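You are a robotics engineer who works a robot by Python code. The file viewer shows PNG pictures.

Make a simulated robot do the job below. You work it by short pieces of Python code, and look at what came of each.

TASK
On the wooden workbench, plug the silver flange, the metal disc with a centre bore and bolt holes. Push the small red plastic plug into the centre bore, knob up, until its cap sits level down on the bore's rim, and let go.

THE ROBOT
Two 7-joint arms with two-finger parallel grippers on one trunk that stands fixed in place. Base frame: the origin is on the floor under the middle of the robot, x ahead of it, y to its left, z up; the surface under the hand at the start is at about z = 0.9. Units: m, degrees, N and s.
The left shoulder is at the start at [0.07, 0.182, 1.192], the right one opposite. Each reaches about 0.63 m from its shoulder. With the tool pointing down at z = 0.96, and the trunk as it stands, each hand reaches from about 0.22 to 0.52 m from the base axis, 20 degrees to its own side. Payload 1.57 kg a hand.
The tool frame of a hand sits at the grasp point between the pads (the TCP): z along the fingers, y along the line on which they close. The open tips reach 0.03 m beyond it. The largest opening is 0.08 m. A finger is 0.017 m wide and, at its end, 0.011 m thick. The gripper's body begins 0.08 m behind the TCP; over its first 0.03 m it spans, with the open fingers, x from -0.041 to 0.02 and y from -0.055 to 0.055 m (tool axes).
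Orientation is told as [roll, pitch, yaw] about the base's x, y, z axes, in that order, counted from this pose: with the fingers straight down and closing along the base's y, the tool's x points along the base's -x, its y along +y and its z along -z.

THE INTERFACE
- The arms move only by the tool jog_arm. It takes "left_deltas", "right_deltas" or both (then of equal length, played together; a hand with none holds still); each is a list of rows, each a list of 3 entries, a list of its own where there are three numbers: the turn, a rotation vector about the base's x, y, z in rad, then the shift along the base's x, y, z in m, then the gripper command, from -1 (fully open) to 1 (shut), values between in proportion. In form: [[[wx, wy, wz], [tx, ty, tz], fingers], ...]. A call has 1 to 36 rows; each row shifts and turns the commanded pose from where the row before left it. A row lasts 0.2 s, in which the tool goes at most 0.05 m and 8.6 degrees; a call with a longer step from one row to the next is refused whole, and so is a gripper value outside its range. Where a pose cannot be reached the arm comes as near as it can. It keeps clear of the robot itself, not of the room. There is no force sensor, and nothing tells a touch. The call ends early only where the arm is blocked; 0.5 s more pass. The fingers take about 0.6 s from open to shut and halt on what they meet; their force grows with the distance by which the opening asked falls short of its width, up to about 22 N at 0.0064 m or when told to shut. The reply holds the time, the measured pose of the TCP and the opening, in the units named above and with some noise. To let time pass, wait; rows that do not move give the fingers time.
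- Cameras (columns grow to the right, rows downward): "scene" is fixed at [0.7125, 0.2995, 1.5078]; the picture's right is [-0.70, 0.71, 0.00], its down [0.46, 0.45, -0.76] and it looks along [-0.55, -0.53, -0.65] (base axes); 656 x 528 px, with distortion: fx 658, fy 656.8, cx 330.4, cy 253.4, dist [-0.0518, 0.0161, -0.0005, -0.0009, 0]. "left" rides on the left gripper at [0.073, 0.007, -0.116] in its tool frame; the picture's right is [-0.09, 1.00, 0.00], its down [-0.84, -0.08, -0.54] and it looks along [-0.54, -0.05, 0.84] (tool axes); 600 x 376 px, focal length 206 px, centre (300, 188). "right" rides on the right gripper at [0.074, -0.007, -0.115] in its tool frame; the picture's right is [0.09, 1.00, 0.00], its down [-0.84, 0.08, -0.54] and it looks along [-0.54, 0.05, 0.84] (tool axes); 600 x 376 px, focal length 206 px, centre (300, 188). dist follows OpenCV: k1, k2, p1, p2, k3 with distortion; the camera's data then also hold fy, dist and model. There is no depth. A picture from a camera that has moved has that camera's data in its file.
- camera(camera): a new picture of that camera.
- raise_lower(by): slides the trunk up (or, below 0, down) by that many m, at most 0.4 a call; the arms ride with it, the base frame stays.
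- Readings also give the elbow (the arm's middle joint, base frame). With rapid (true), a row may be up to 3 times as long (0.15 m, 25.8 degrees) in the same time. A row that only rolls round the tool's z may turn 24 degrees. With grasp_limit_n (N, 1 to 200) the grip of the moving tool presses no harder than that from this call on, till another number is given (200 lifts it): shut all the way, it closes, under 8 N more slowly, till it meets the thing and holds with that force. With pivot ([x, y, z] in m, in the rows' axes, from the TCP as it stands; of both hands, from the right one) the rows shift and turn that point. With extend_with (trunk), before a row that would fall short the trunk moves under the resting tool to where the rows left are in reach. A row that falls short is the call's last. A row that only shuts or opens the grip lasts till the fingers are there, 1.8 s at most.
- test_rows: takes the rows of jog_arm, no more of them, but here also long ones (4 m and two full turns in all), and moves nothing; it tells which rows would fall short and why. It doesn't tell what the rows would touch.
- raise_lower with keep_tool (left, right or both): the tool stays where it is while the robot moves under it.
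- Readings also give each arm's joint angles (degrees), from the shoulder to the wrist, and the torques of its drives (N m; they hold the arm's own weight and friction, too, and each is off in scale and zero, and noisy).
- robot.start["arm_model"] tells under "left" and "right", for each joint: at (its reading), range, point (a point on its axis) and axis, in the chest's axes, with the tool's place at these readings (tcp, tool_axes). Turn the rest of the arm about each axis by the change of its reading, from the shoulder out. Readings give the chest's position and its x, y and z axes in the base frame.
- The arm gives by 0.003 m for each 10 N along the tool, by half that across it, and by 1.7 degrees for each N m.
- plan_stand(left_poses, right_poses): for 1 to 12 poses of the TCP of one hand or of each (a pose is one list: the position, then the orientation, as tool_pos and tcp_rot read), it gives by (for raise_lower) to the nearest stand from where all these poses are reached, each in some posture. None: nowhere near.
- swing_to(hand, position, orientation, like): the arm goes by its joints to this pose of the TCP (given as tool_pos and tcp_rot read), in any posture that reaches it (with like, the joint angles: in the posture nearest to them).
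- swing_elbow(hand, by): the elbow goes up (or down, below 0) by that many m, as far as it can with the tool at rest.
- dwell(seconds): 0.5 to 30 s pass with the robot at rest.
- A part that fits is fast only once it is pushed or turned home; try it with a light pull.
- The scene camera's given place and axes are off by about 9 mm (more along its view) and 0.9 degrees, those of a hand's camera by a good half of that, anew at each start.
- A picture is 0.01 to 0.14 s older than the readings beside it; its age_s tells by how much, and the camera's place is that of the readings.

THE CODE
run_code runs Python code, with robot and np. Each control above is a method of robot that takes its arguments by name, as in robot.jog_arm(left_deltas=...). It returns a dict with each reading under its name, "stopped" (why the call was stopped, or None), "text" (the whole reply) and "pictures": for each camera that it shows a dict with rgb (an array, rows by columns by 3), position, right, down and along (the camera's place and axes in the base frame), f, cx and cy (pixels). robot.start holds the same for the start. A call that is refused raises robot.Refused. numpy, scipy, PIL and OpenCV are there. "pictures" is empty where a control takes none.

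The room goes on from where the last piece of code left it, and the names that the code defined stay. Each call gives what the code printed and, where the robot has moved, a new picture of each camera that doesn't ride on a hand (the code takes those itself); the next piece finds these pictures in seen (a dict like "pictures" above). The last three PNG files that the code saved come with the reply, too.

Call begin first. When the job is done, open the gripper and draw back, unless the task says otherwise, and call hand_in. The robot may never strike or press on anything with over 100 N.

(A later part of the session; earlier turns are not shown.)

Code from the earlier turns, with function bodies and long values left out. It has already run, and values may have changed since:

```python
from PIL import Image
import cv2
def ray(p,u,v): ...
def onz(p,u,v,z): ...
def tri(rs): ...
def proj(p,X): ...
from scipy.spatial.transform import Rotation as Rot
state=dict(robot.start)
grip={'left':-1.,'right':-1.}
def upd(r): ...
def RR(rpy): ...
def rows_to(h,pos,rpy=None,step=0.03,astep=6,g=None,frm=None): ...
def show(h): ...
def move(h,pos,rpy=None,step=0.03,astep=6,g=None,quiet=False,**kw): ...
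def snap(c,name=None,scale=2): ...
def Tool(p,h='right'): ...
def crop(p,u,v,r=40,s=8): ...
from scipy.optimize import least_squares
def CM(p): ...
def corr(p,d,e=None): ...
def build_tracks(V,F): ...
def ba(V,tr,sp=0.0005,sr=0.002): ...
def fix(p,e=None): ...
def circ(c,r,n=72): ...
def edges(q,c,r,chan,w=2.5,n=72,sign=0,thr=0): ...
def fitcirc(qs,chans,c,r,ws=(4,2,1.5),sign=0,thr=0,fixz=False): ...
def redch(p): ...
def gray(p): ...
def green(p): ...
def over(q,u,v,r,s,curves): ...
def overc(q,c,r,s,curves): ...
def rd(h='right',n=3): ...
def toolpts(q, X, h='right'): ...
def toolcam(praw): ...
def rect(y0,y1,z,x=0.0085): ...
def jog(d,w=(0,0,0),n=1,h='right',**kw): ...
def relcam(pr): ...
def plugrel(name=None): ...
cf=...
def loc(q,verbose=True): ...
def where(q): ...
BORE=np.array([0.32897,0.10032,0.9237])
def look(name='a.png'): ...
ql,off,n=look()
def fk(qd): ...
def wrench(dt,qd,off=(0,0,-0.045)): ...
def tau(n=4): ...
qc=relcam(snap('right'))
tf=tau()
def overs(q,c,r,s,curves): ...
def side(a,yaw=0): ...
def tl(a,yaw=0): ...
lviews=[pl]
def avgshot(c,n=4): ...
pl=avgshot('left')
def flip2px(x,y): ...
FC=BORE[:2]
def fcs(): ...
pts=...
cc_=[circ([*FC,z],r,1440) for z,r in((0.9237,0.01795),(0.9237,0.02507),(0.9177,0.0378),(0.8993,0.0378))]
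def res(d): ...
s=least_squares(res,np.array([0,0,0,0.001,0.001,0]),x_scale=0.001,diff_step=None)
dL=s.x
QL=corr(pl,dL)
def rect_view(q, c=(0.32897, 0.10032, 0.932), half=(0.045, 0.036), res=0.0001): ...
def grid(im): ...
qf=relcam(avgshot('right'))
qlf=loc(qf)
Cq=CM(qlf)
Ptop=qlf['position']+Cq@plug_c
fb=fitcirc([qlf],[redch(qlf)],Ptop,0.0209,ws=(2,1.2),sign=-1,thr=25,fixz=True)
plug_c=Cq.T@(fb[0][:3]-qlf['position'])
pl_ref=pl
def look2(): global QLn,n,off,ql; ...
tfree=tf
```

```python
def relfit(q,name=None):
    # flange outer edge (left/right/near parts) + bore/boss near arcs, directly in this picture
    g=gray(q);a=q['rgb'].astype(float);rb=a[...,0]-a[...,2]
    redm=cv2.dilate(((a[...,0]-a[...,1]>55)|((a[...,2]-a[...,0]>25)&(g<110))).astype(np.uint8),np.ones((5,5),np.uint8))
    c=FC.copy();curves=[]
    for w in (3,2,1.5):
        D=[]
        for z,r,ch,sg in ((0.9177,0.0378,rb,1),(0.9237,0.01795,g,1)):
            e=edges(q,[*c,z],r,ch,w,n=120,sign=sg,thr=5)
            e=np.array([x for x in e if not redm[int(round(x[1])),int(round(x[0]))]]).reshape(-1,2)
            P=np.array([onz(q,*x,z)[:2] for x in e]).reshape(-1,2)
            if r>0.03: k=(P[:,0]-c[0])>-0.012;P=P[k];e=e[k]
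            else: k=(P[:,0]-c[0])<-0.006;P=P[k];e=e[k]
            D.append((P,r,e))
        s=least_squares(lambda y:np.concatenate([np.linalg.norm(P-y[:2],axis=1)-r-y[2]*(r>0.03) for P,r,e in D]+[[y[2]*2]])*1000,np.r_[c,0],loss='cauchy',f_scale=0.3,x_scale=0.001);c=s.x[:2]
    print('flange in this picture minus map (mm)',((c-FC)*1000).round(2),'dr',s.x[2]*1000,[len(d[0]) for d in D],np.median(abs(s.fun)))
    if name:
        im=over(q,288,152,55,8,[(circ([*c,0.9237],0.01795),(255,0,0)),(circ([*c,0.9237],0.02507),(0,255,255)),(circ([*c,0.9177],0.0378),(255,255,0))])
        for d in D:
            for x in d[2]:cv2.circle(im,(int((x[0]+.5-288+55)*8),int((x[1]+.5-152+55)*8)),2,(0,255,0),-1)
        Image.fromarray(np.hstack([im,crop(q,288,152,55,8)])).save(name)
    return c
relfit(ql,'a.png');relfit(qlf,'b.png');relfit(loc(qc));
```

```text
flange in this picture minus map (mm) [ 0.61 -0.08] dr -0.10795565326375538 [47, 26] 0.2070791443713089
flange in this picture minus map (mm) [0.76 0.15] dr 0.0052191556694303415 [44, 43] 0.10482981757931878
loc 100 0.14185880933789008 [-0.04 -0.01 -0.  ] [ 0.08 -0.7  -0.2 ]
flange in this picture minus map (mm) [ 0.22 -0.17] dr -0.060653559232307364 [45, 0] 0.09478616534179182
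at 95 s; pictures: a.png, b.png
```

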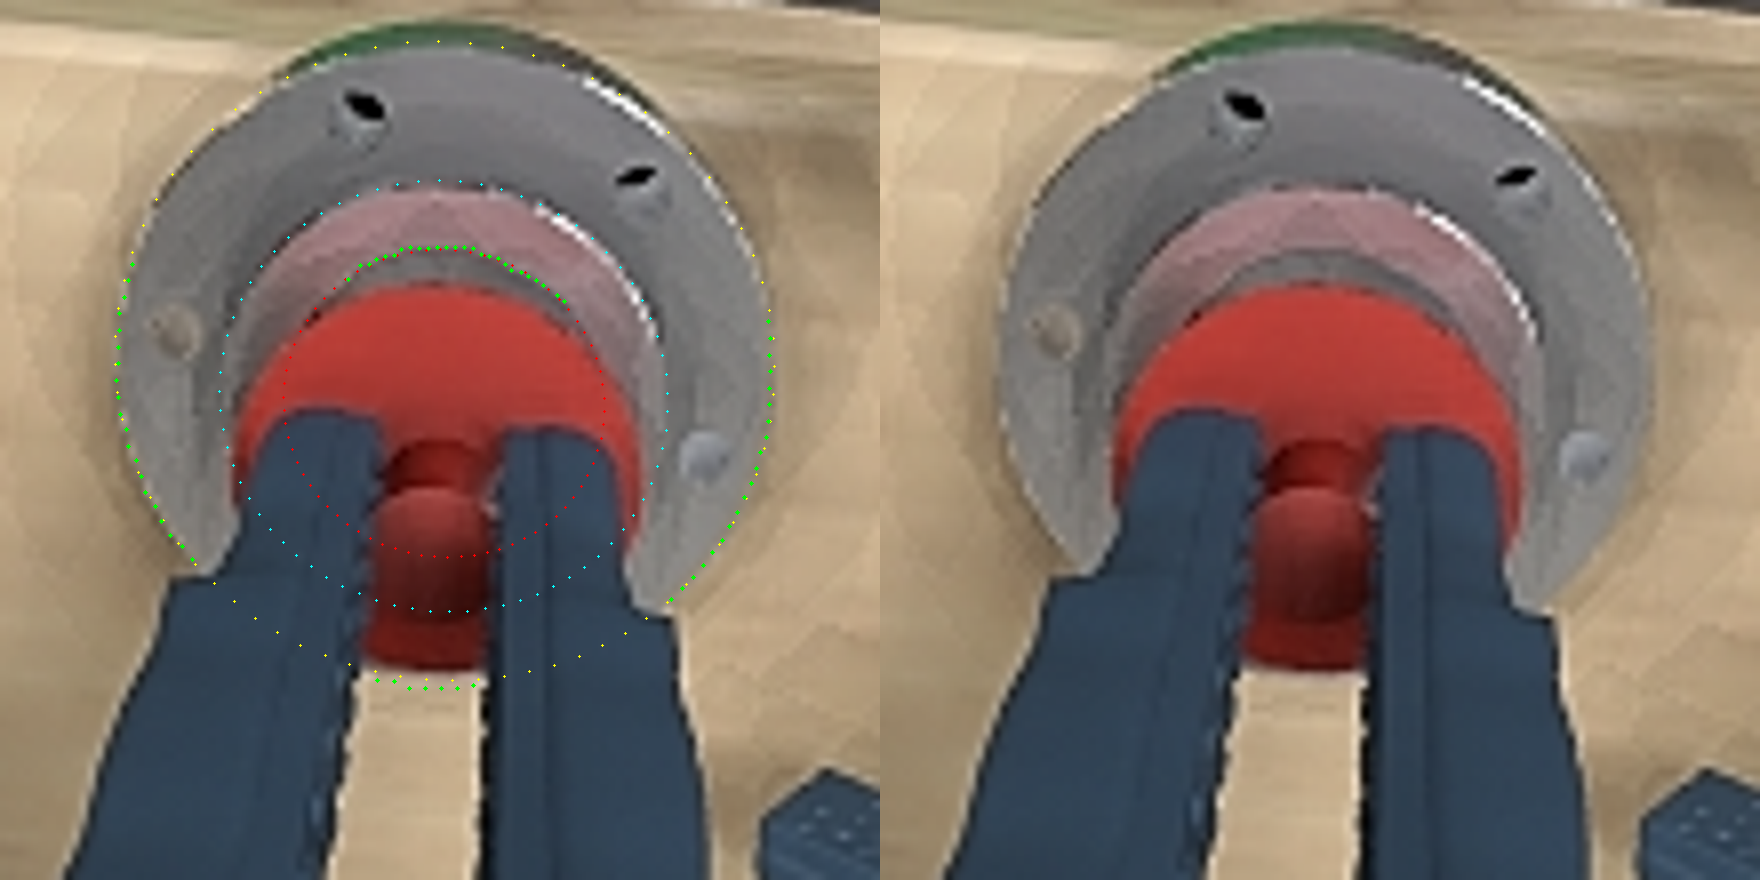

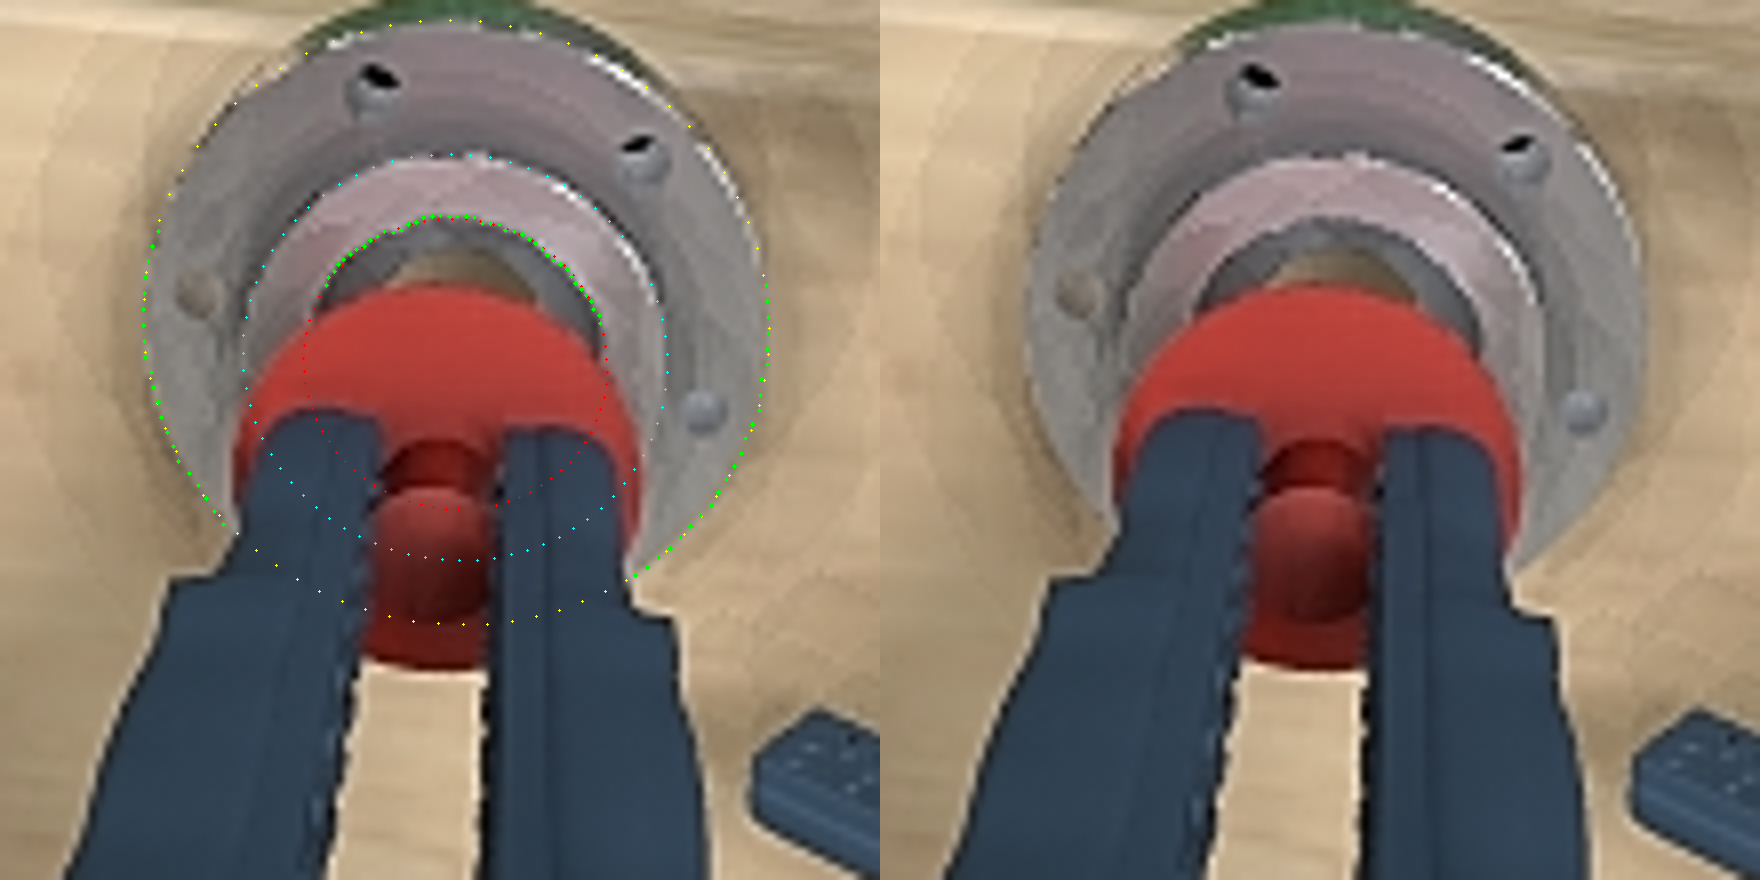

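```python
def look3():
    look2();c=relfit(ql);print('plug foot minus flange (mm)',((off[:2]+FC-c)*1000).round(2))
jog([-0.0009,-0.0003,-0.005],n=5)
look3()
```

```text
right [0.3294, 0.1017, 0.9704] [-0.2, 2.3, 0.1] w 0.011 q [88.5, -18.1, -91.5, 59.6, -88.6, 89.0, -102.3] stopped None
loc 57 0.13025701924377842 [ 0.    0.13 -0.04] [ 0.82 -1.07  1.46]
cap top [0.329 0.1   0.939] bottom minus bore (mm) [ 0.04 -0.38  2.07] tilt [-0.2   0.07]
cap refit diff [ 0.71 -0.09  0.  ] 0.021018724294001524
tau [ 6.08 -0.4   3.06 -0.71  0.1   0.   -0.  ] w 0.011 F [ 1.    1.42 -0.03 -0.35  0.21 -0.  ]
left shift px [0.07406913 0.00781559]
flange in this picture minus map (mm) [ 0.91 -0.03] dr -0.0840218556576699 [45, 0] 0.11914900869600459
plug foot minus flange (mm) [-0.87 -0.36]
at 97 s; pictures: scene, a.png
```

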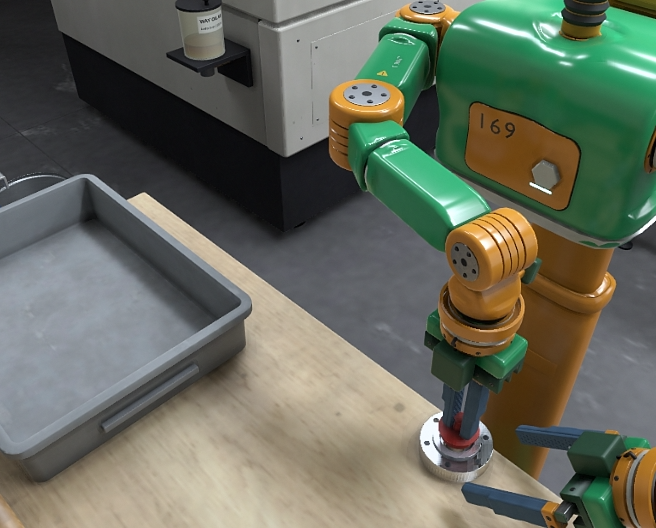

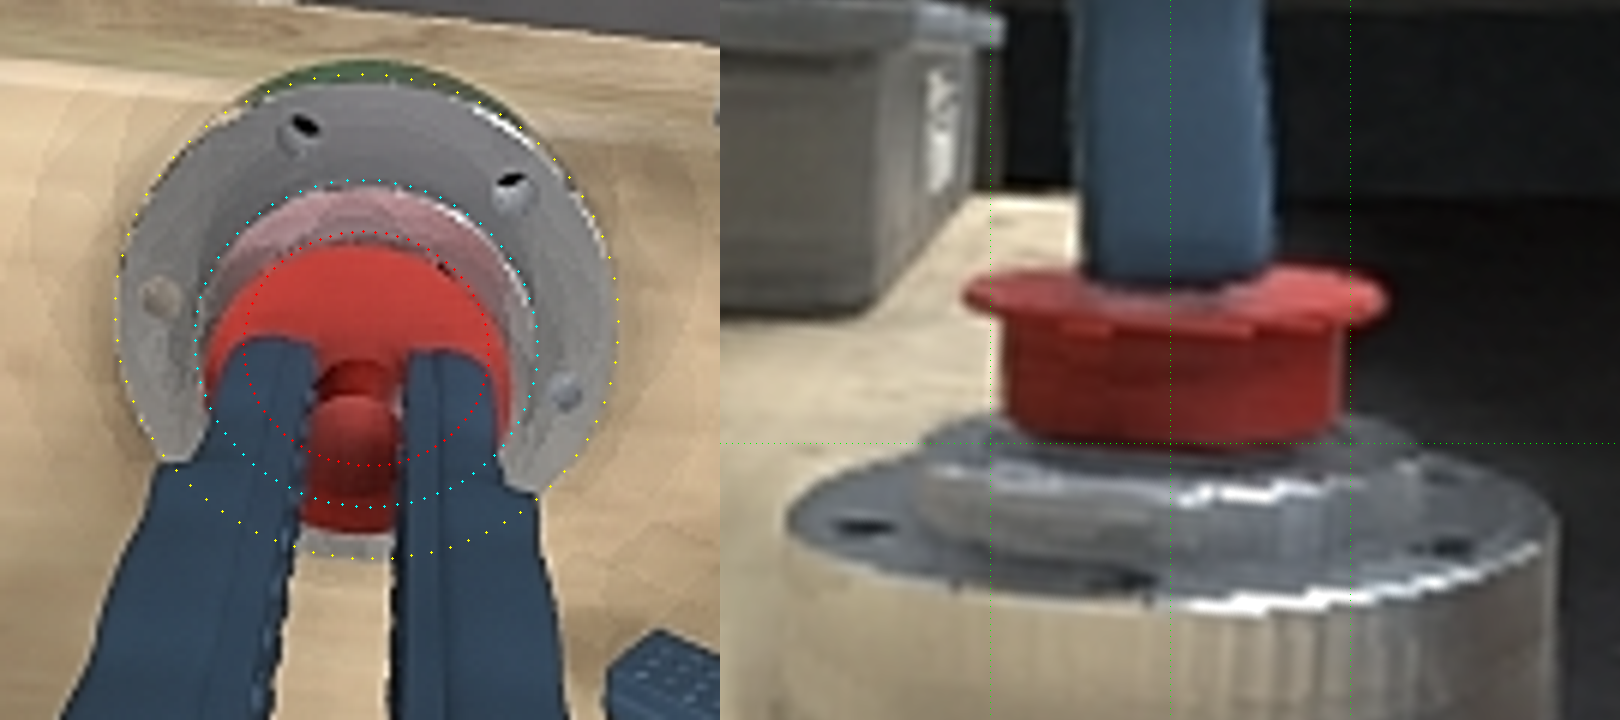

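```python
tfree=np.array([6.08,-0.45,3.06,-0.71,0.1,0,0])
jog([0.0001,0.0004,-0.001],n=2)
look3()
jog([0,0,-0.0035],n=5)
look3()
```

```text
right [0.3293, 0.1018, 0.9702] [-0.2, 2.2, 0.1] w 0.011 q [88.5, -18.1, -91.5, 59.7, -88.6, 88.9, -102.3] stopped None
loc 53 0.14527551749031886 [-0.01  0.14 -0.02] [ 0.77 -1.02  1.59]
cap top [0.3289 0.1    0.9388] bottom minus bore (mm) [-0.04 -0.35  1.89] tilt [-0.2   0.08]
cap refit diff [ 0.65 -0.06  0.  ] 0.020989055686631213
tau [ 6.06 -0.62  2.92 -0.64  0.11  0.   -0.  ] w 0.011 F [ 0.16 -0.45  0.42  0.12  0.03 -0.01]
left shift px [ 0.01125757 -0.0167046 ]
flange in this picture minus map (mm) [0.84 0.  ] dr -0.059926200157117825 [45, 0] 0.1377782264311775
plug foot minus flange (mm) [-0.88 -0.36]
right [0.3294, 0.1026, 0.9672] [-0.1, 2.4, 0.0] w 0.011 q [87.9, -18.3, -92.0, 59.3, -88.9, 88.4, -102.5] stopped None
loc 50 0.11525703963990708 [-0.   -0.05 -0.04] [ 0.2  -1.41 -0.09]
cap top [0.3288 0.1005 0.9345] bottom minus bore (mm) [-0.1   0.17 -2.38] tilt [-0.19  0.07]
cap refit diff [ 0.7  -0.07  0.  ] 0.021051914317065944
tau [ 6.14 -0.58  2.94 -0.76  0.1   0.    0.  ] w 0.011 F [-0.67 -1.21  0.26  0.32 -0.17 -0.  ]
left shift px [ 0.05347497 -0.01865865]
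flange in this picture minus map (mm) [0.82 0.05] dr -0.11403609793119453 [43, 0] 0.08361673210221855
plug foot minus flange (mm) [-0.92  0.11]
at 101 s; pictures: scene, a.png
```

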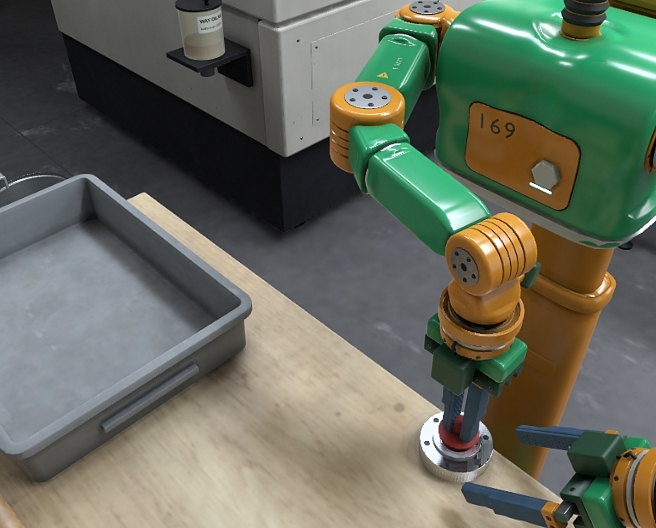

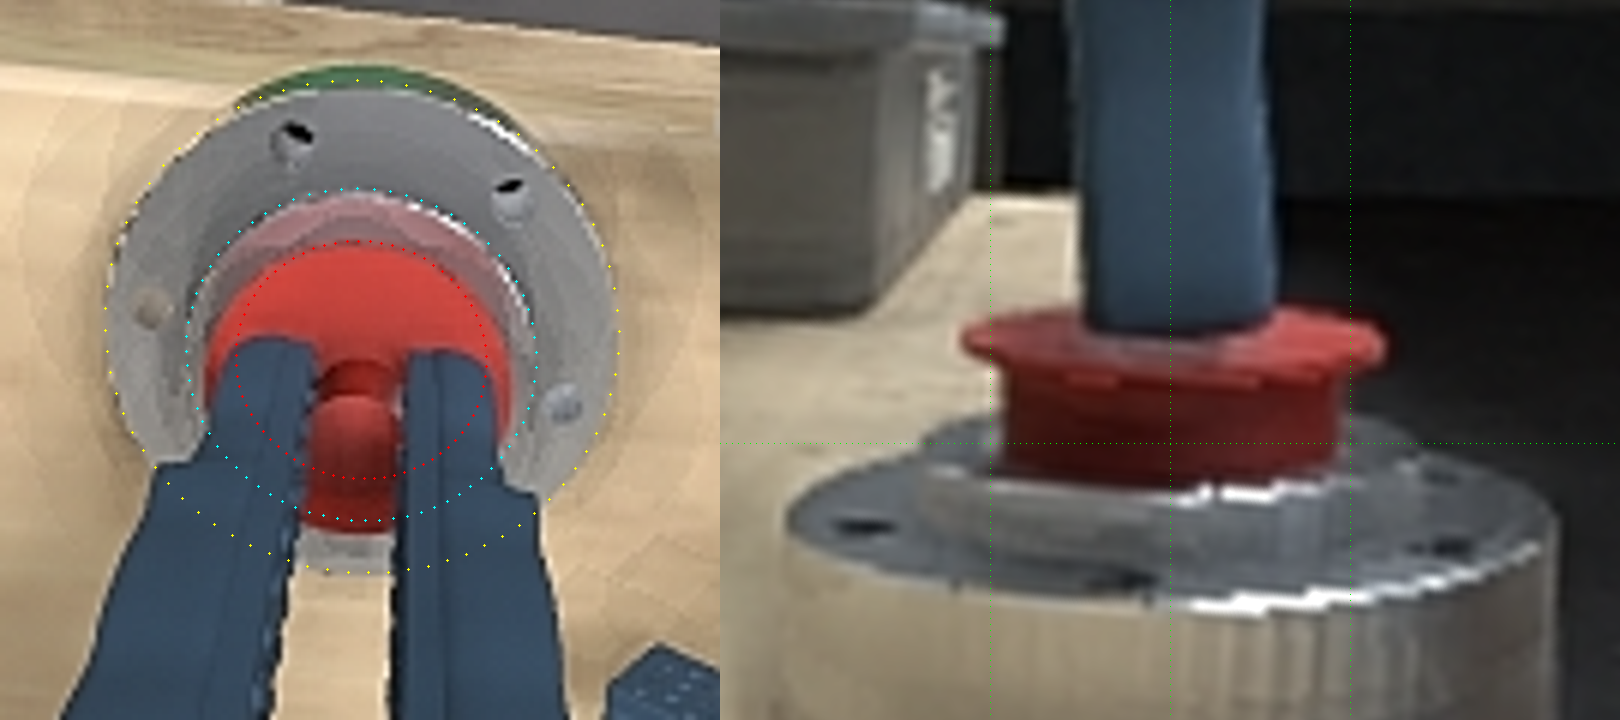

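```python
jog([0,0,-0.003],n=4)
look3()
jog([0,0,-0.003],n=4)
look3()
```

```text
right [0.3288, 0.1017, 0.9651] [-0.2, 2.4, 0.1] w 0.011 q [87.5, -18.3, -92.2, 59.4, -89.1, 88.1, -102.4] stopped None
loc 50 0.10675714188723617 [-0.   -0.05 -0.02] [ 0.74 -0.29 -0.35]
cap top [0.3287 0.1007 0.9317] bottom minus bore (mm) [-0.26  0.4  -5.24] tilt [-0.18  0.07]
cap refit diff [ 0.72 -0.07  0.  ] 0.021050370932341557
tau [ 6.16 -0.62  3.08 -0.63  0.1  -0.    0.  ] w 0.011 F [ 0.36 -0.25 -0.19  0.06  0.09  0.  ]
left shift px [0.0635114  0.05183028]
flange in this picture minus map (mm) [1.07 0.15] dr -0.0987119951499787 [43, 0] 0.09873944077168004
plug foot minus flange (mm) [-1.33  0.25]
right [0.3296, 0.1026, 0.9592] [-0.2, 2.4, 0.1] w 0.011 q [86.9, -18.3, -92.8, 59.2, -89.5, 87.5, -102.5] stopped None
loc 41 0.1034363058149097 [-0.02 -0.05 -0.06] [-0.1  -1.17  0.96]
cap top [0.3286 0.1007 0.9276] bottom minus bore (mm) [-0.3   0.32 -9.33] tilt [-0.18  0.09]
cap refit diff [ 0.73 -0.05  0.  ] 0.021028756930842992
tau [ 6.16 -0.86  3.   -0.64  0.12  0.02  0.01] w 0.011 F [-0.14 -1.69  0.03  0.44 -0.06 -0.  ]
left shift px [0.04875772 0.03687098]
flange in this picture minus map (mm) [0.91 0.19] dr -0.04515344131658006 [45, 0] 0.0661640179610849
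plug foot minus flange (mm) [-1.21  0.13]
at 105 s; pictures: scene, a.png
```

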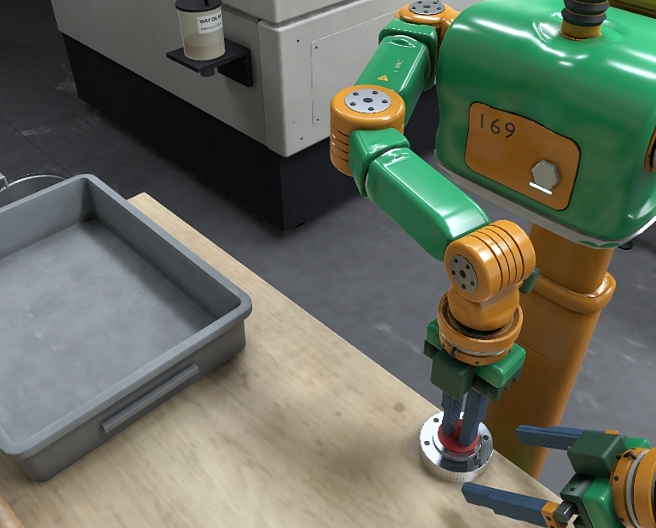

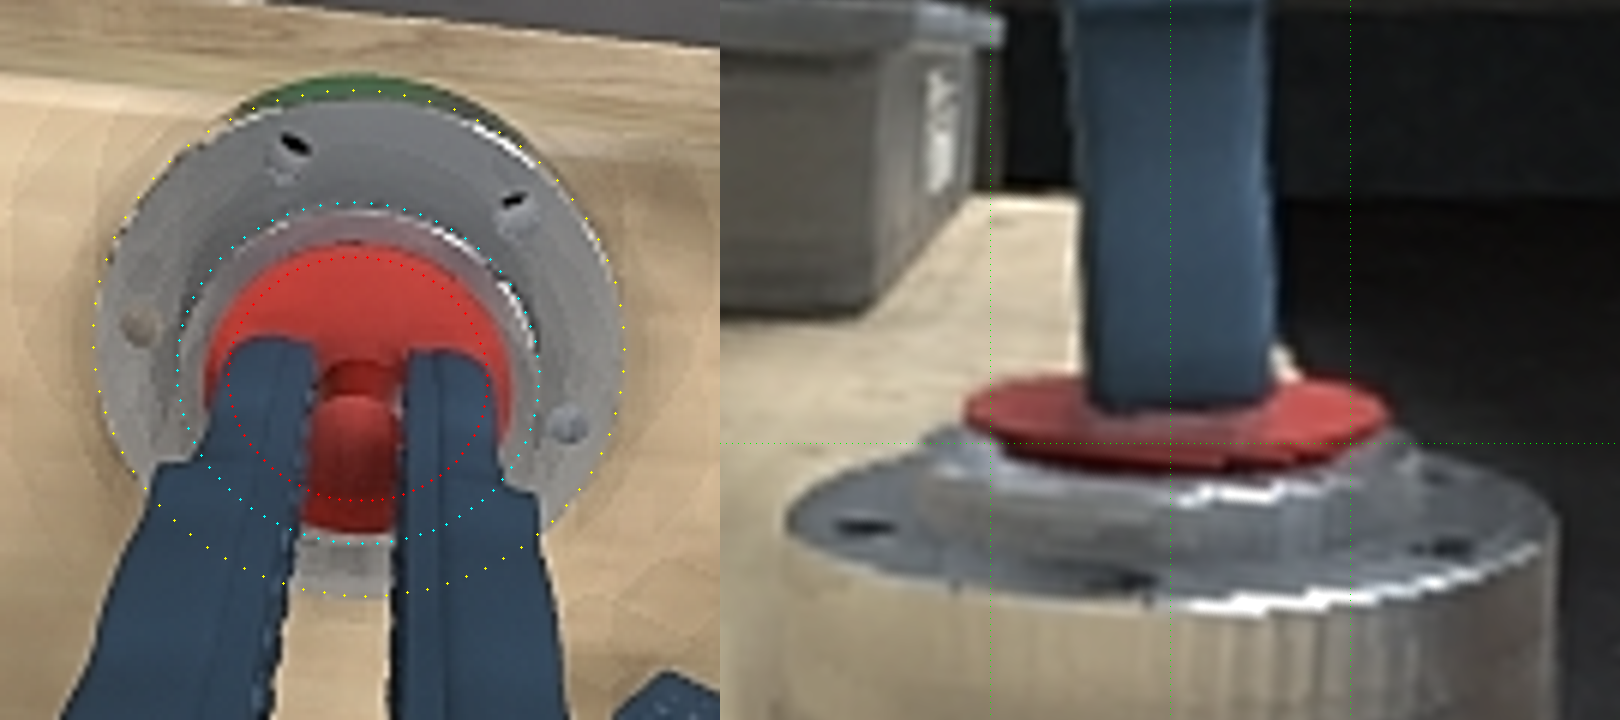

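```python
tfree=np.array([6.16,-0.7,3.02,-0.64,0.11,0.01,0])
jog([0.0002,0,-0.003],n=4)
look3()
jog([0,0,-0.003],n=4)
look3()
```

```text
right [0.3294, 0.1013, 0.9585] [-0.1, 2.4, 0.1] w 0.011 q [86.6, -18.3, -93.0, 59.1, -89.7, 87.3, -102.6] stopped None
loc 46 0.12643152845989647 [-0.09 -0.    0.05] [ 0.02  0.12 -0.14]
cap top [0.3285 0.1005 0.9256] bottom minus bore (mm) [ -0.42   0.21 -11.28] tilt [-0.14  0.06]
cap refit diff [ 0.66 -0.06  0.  ] 0.021012738019314782
tau [ 5.48 -0.82  2.48 -0.58  0.12  0.04  0.01] w 0.011 F [ 0.32 -0.3   2.64  0.11  0.05  0.01]
left shift px [ 0.12824705 -0.08945012]
flange in this picture minus map (mm) [0.87 0.15] dr -0.06473272287997156 [45, 0] 0.12695142851169974
plug foot minus flange (mm) [-1.29  0.06]
right [0.3296, 0.1012, 0.9582] [0.0, 2.7, 0.1] w 0.011 q [86.4, -18.9, -92.9, 57.5, -89.4, 87.3, -103.7] stopped None
loc 43 0.10760998492412455 [-0.12 -0.04 -0.02] [ 0.01  0.21 -0.1 ]
cap top [0.3285 0.1005 0.9254] bottom minus bore (mm) [ -0.48   0.21 -11.5 ] tilt [ 0.13 -0.01]
cap refit diff [ 0.62 -0.04  0.  ] 0.02097692816964822
tau [ 2.96 -1.2   1.   -0.46  0.11 -0.29  0.01] w 0.011 F [ 0.55 -2.07 12.43  0.25  0.11  0.  ]
left shift px [ 0.3507616 -0.6207805]
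flange in this picture minus map (mm) [0.82 0.11] dr -0.09230926171434667 [45, 0] 0.15146520058309193
plug foot minus flange (mm) [-1.3  0.1]
at 109 s; pictures: scene, a.png
```

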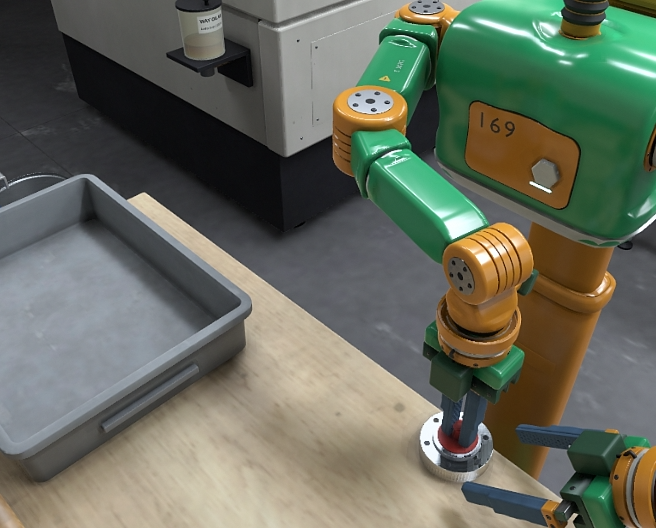

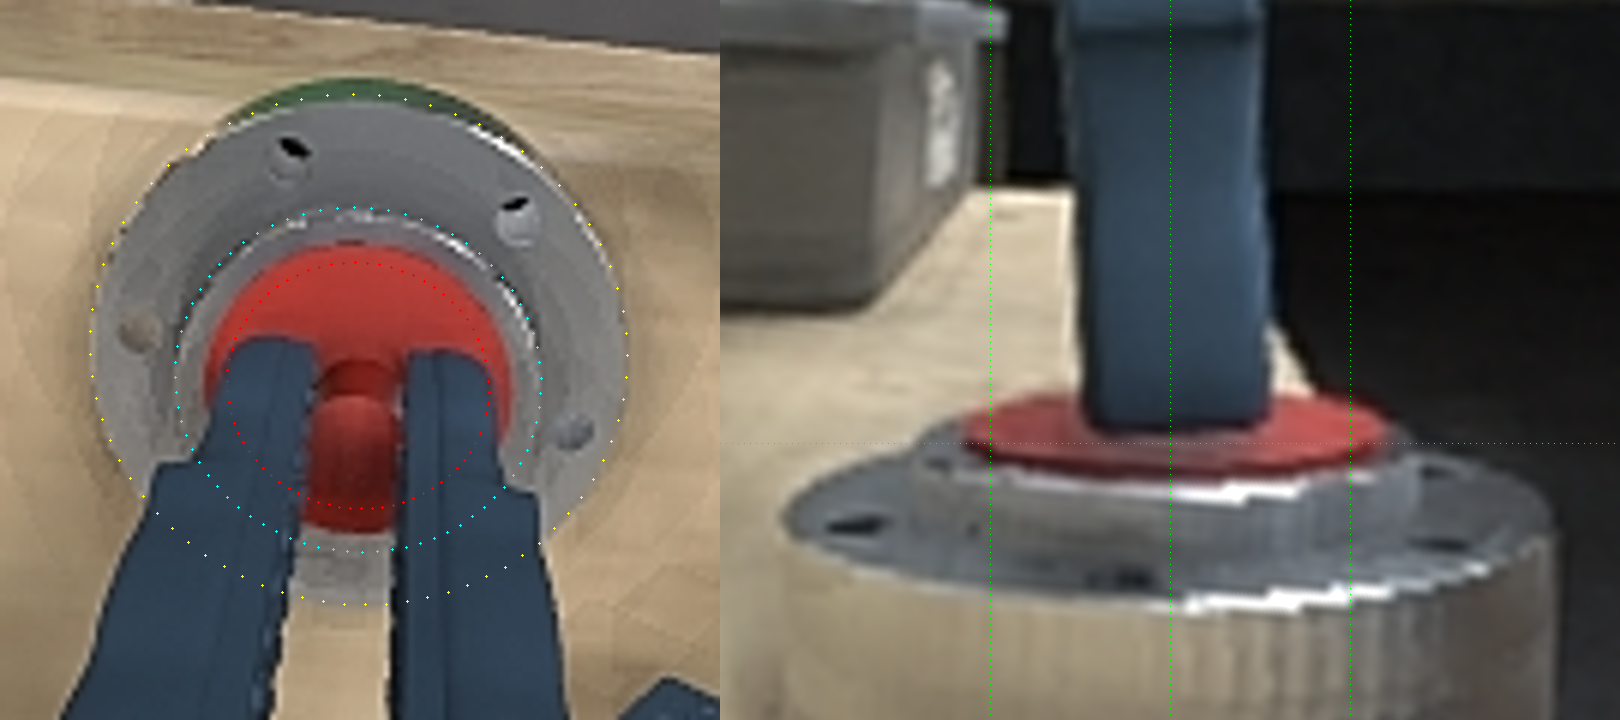

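```python
jog([0,0,-0.004],n=5)
look3()
```

```text
right [0.3295, 0.1013, 0.9582] [0.0, 2.4, 0.0] w 0.0111 q [86.3, -19.0, -93.0, 57.2, -89.6, 87.2, -103.8] stopped None
loc 46 0.10443552987207738 [ 0.08  0.02 -0.14] [ 0.2   0.01 -0.05]
cap top [0.3286 0.1006 0.9253] bottom minus bore (mm) [ -0.32   0.33 -11.62] tilt [-0.11 -0.02]
cap refit diff [ 0.65 -0.04  0.  ] 0.02102727685174288
tau [ 0.74 -1.16 -0.4  -0.42  0.22 -0.28  0.01] w 0.011 F [ 0.95 -2.02 20.4   0.22  0.04  0.  ]
left shift px [ 0.8099792 -1.0861567]
flange in this picture minus map (mm) [0.86 0.27] dr -0.09022264576909012 [45, 0] 0.16121177555691005
plug foot minus flange (mm) [-1.18  0.06]
at 111 s; pictures: scene, a.png
```

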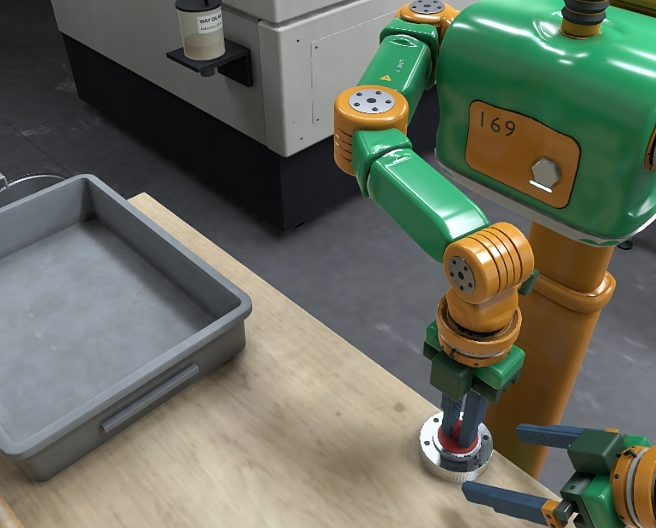

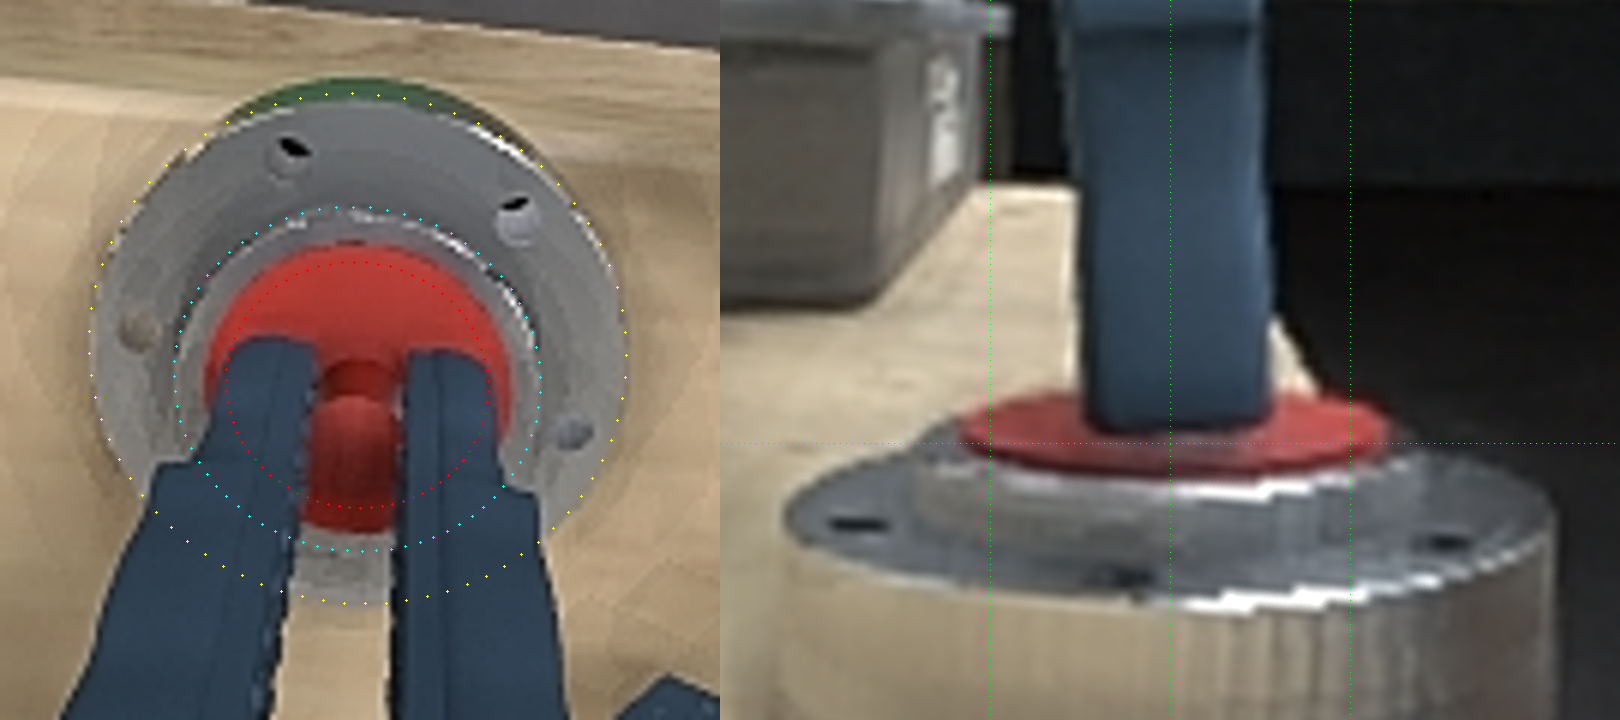

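```python
jog([0,0,0.0065],n=5)
print(wrench(tau(1)-tfree,state['right_joint angles'])[0].round(2))
upd(robot.jog_arm(right_deltas=[[[0,0,0],[0,0,0],g] for g in (0.75,0.65,0.5,0.3,0.1,0.1,0.1)]));grip['right']=0.1;show('right')
jog([0,0,0.045],n=6)
upd(robot.dwell(seconds=1.0))
q=loc(relcam(avgshot('right',3)));c=relfit(q)
f=fitcirc([q],[redch(q)],[*c,0.9255],0.0209,ws=(3,2,1.2),sign=-1,thr=25,fixz=True);print('cap minus flange mm',(f[0][:2]-c)*1000,f)
p=avgshot('left',3);QLn=dict(QL);QLn['rgb']=p['rgb']
Image.fromarray(np.hstack([crop(q,290,145,45,8),rect_view(QLn)])).save('a.png')
```

```text
right [0.3294, 0.1013, 0.9582] [-0.2, 2.4, 0.2] w 0.011 q [86.5, -18.4, -93.0, 58.8, -89.6, 87.2, -102.8] stopped None
[ 2.88  3.63  3.08 -0.91  0.65  0.07]
right [0.3292, 0.101, 0.9553] [0.0, 2.3, 0.2] w 0.0361 q [86.4, -18.1, -93.1, 59.5, -89.8, 87.0, -102.5] stopped None
right [0.3301, 0.1021, 1.0011] [0.0, 2.3, 0.2] w 0.0361 q [92.7, -18.2, -88.4, 59.2, -86.1, 92.3, -102.6] stopped None
loc 55 0.10912252736292771 [-0.02  0.04 -0.02] [ 0.27 -0.37 -0.11]
flange in this picture minus map (mm) [0.82 0.17] dr -0.07955224198057051 [49, 0] 0.15364000580042236
cap minus flange mm [-0.53837629  0.96384663] (array([0.32924942, 0.10144887, 0.9255    , 0.02092643]), np.float64(0.10264060653170093), 73)
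at 118 s; pictures: scene, a.png
```

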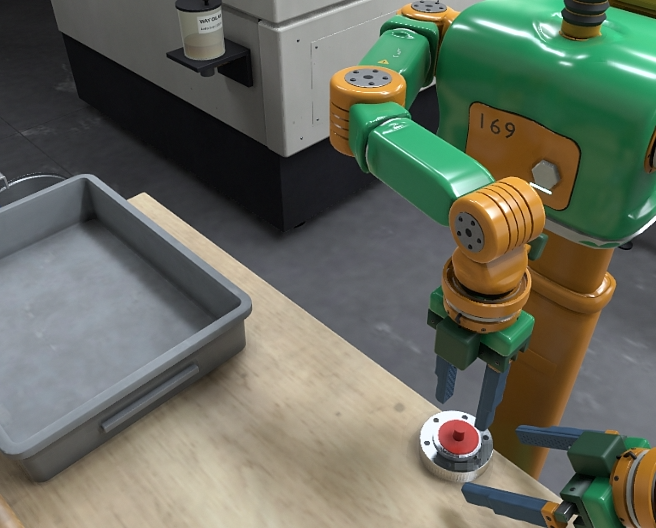

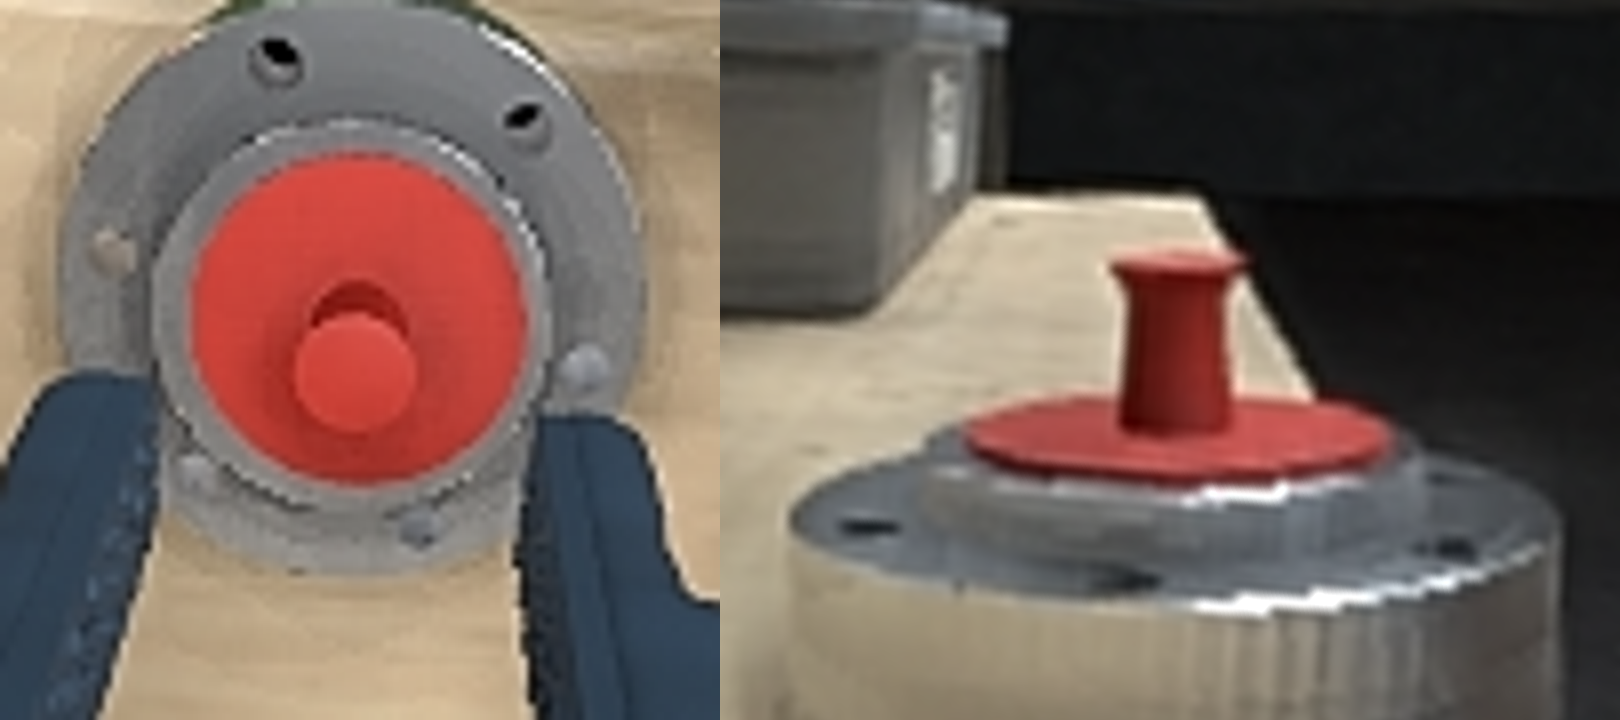

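```python
def hand_off():
    upd(robot.dwell(seconds=0.5));q=loc(relcam(avgshot('right',2)));C=CM(q);P=q['position']+C@plug_c
    c=np.array([0.3298,0.1005]);relfit(q)
    f=fitcirc([q],[redch(q)],[*c,0.9255],0.0209,ws=(3,2,1.2),sign=-1,thr=25,fixz=True)
    print('grip place',P.round(4),'minus flange',((P[:2]+[0.00065,0]-c)*1000).round(2),'cap minus flange',((f[0][:2]-c)*1000).round(2))
    p=avgshot('left',2);QLn=dict(QL);QLn['rgb']=p['rgb']
    Image.fromarray(np.hstack([crop(q,290,155,45,8),rect_view(QLn)])).save('a.png')
    return P
P=hand_off()
jog([0.3292-P[0],0.1005-P[1],0.932-P[2]],n=8)
P=hand_off()
```

```text
loc 53 0.12625086519774698 [-0.03  0.03 -0.01] [ 0.21 -0.23 -0.06]
flange in this picture minus map (mm) [0.74 0.24] dr -0.10098183025539029 [49, 0] 0.19237663092617693
grip place [0.3296 0.1012 0.968 ] minus flange [0.42 0.74] cap minus flange [-0.57  1.06]
right [0.3305, 0.1018, 0.9658] [0.0, 2.4, 0.3] w 0.0361 q [87.7, -17.9, -92.3, 59.7, -88.9, 87.9, -102.6] stopped None
loc 50 0.13846131204219603 [-0.02  0.15 -0.03] [ 0.22 -1.02 -0.31]
flange in this picture minus map (mm) [0.89 0.23] dr -0.14678467687833893 [43, 0] 0.11871427286743244
grip place [0.3295 0.1    0.933 ] minus flange [ 0.36 -0.53] cap minus flange [-0.53  0.96]
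at 121 s; pictures: scene, a.png
```

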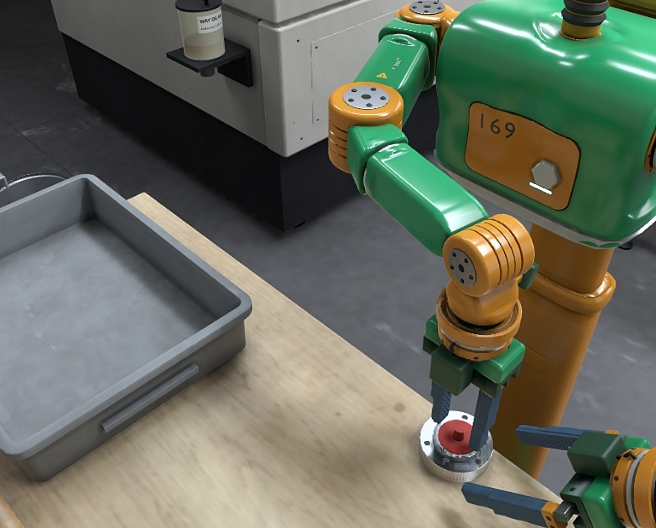

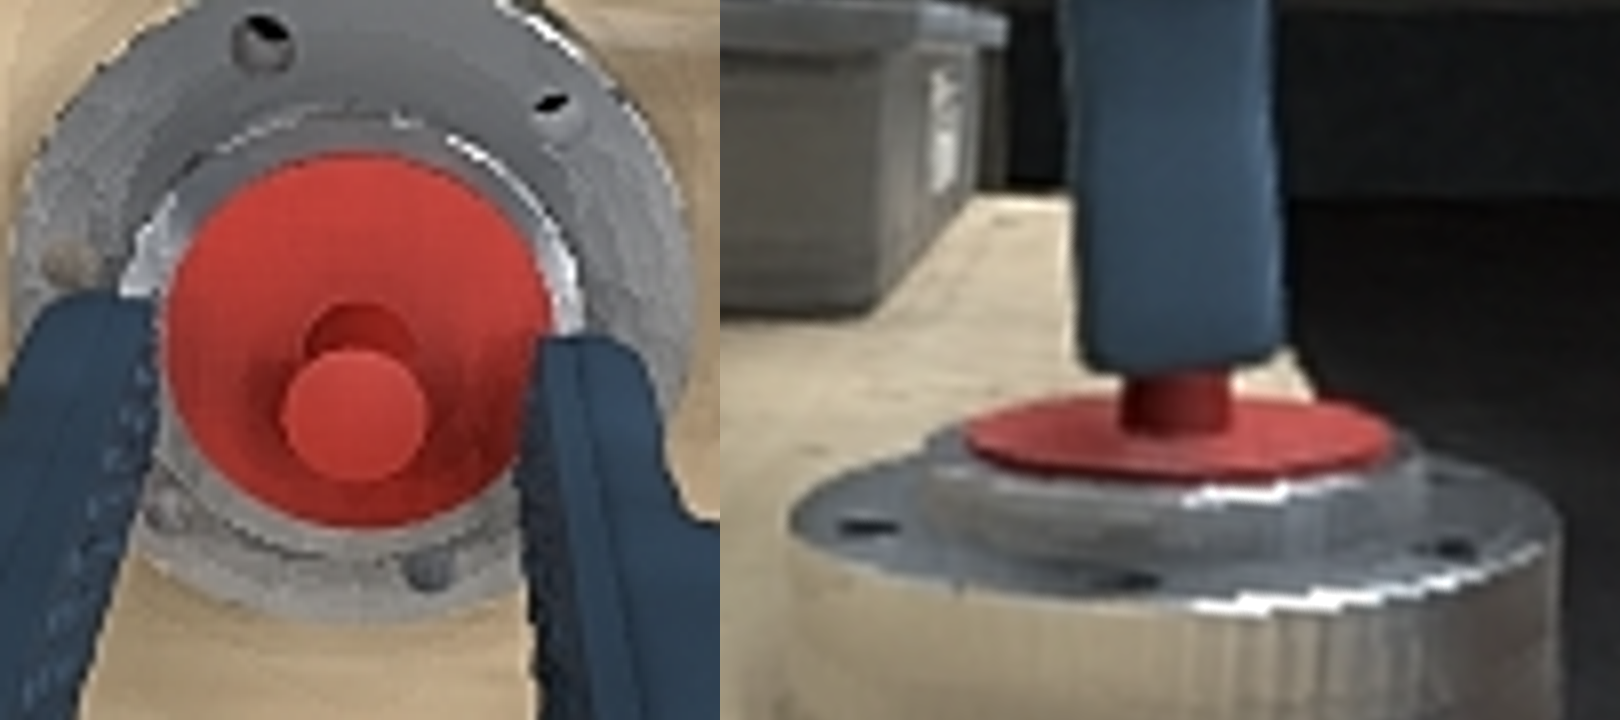

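```python
jog([-0.0002,0.0004,-0.004],n=5)
P=hand_off()
upd(robot.jog_arm(right_deltas=[[[0,0,0],[0,0,0],g] for g in (0.3,0.45,0.55,0.6,0.63,0.66,0.69,0.72,0.72,0.72)],grasp_limit_n=5));grip['right']=0.72;show('right')
P=hand_off()
upd(robot.jog_arm(right_deltas=[[[0,0,0],[0,0,0],g] for g in (0.62,0.55,0.4,0.25,0.1,0.1,0.1)]));grip['right']=0.1;show('right')
P=hand_off()
```

```text
right [0.3294, 0.1003, 0.9624] [0.0, 2.2, 0.2] w 0.0361 q [87.4, -17.9, -92.5, 59.7, -89.1, 87.6, -102.6] stopped None
loc 50 0.1439388465422553 [-0.03  0.14 -0.02] [1.12 0.24 0.69]
flange in this picture minus map (mm) [0.97 0.24] dr -0.18418539943603196 [43, 0] 0.17326742967758563
grip place [0.3293 0.0999 0.9303] minus flange [ 0.18 -0.6 ] cap minus flange [-0.51  0.96]
right [0.3294, 0.1004, 0.9621] [-0.1, 2.4, -0.2] w 0.0106 q [87.3, -18.0, -92.6, 59.4, -89.1, 87.7, -102.4] stopped None
loc 45 0.1089410003318676 [-0.01 -0.04  0.09] [-0.28  0.16  0.36]
flange in this picture minus map (mm) [0.98 0.13] dr -0.14637773065199436 [47, 0] 0.13703131641711844
grip place [0.3293 0.0998 0.9296] minus flange [ 0.13 -0.71] cap minus flange [-0.22 -0.77]
right [0.3303, 0.1011, 0.9617] [-0.2, 2.6, -0.2] w 0.0359 q [87.2, -18.5, -92.6, 58.5, -89.0, 87.8, -102.9] stopped None
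loc 53 0.11989613350206696 [0.01 0.04 0.15] [0.18 0.03 0.75]
flange in this picture minus map (mm) [0.97 0.22] dr -0.1379411299389684 [44, 0] 0.1350641736481591
grip place [0.3295 0.1006 0.9297] minus flange [0.34 0.09] cap minus flange [-0.32 -0.74]
at 128 s; pictures: scene, a.png
```

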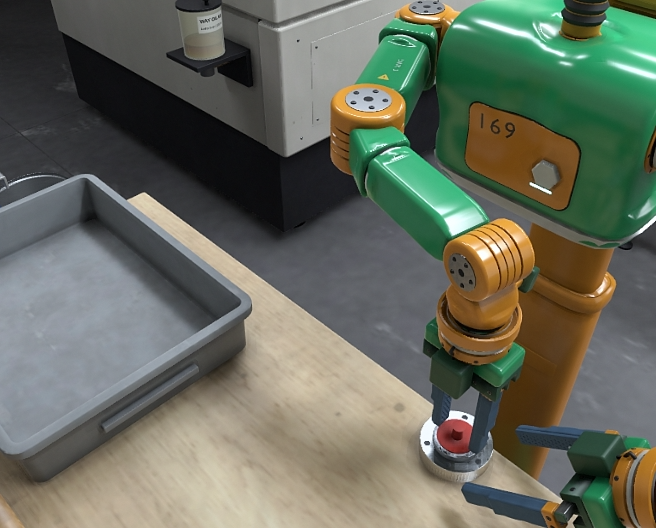

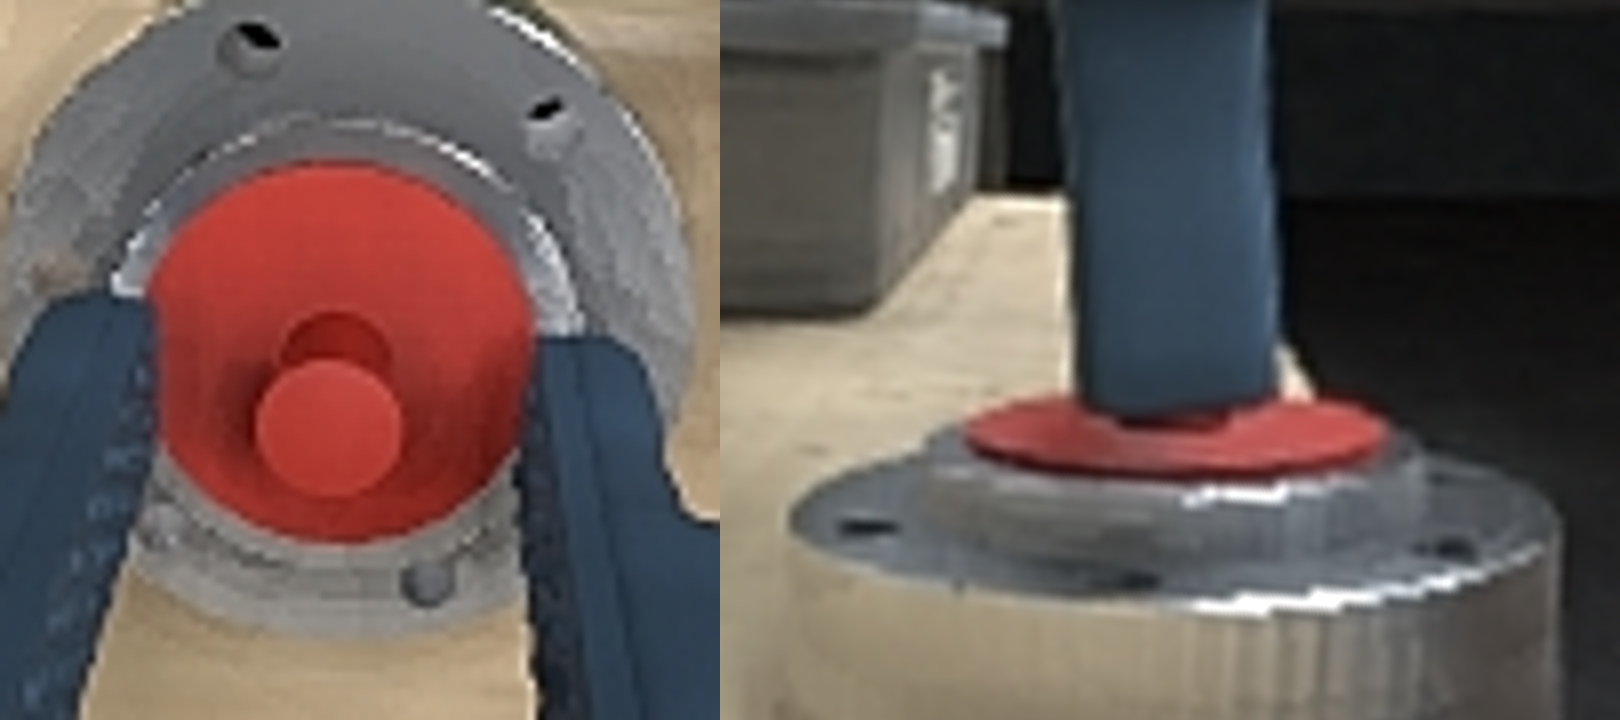

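```python
upd(robot.jog_arm(right_deltas=[[[0,0,0],[0,0,0],g] for g in (0.3,0.45,0.55,0.6,0.63,0.66,0.69,0.72,0.72,0.72)],grasp_limit_n=5));grip['right']=0.72;show('right')
P=hand_off()
upd(robot.jog_arm(right_deltas=[[[0,0,0],[0,0,0],g] for g in (0.62,0.55,0.4,0.25,0.1,0.1,0.1)]));grip['right']=0.1;show('right')
jog([0,0,0.045],n=6)
P=hand_off()
```

```text
right [0.3301, 0.1009, 0.9621] [-0.1, 2.4, -0.1] w 0.0227 q [87.3, -18.1, -92.6, 59.4, -89.1, 87.6, -102.5] stopped None
loc 48 0.09694860376258665 [-0.14  0.    0.  ] [0.09 0.58 0.88]
flange in this picture minus map (mm) [0.82 0.23] dr -0.04136800672177095 [43, 0] 0.12033602398972207
grip place [0.3294 0.1005 0.9297] minus flange [ 0.25 -0.02] cap minus flange [-0.39 -0.01]
right [0.3301, 0.1008, 0.962] [0.0, 2.4, -0.1] w 0.0362 q [87.3, -18.1, -92.6, 59.4, -89.1, 87.6, -102.5] stopped None
right [0.3304, 0.1013, 1.0071] [0.0, 2.4, -0.1] w 0.0362 q [93.6, -17.8, -87.9, 59.6, -85.3, 92.9, -102.2] stopped None
loc 50 0.12537934458708833 [-0.04  0.01  0.03] [-0.21 -0.42 -0.21]
flange in this picture minus map (mm) [0.8  0.46] dr -0.12682226916353628 [51, 0] 0.12440235310014897
grip place [0.3292 0.1003 0.9739] minus flange [ 0.09 -0.23] cap minus flange [-0.37  0.27]
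at 136 s; pictures: scene, a.png
```

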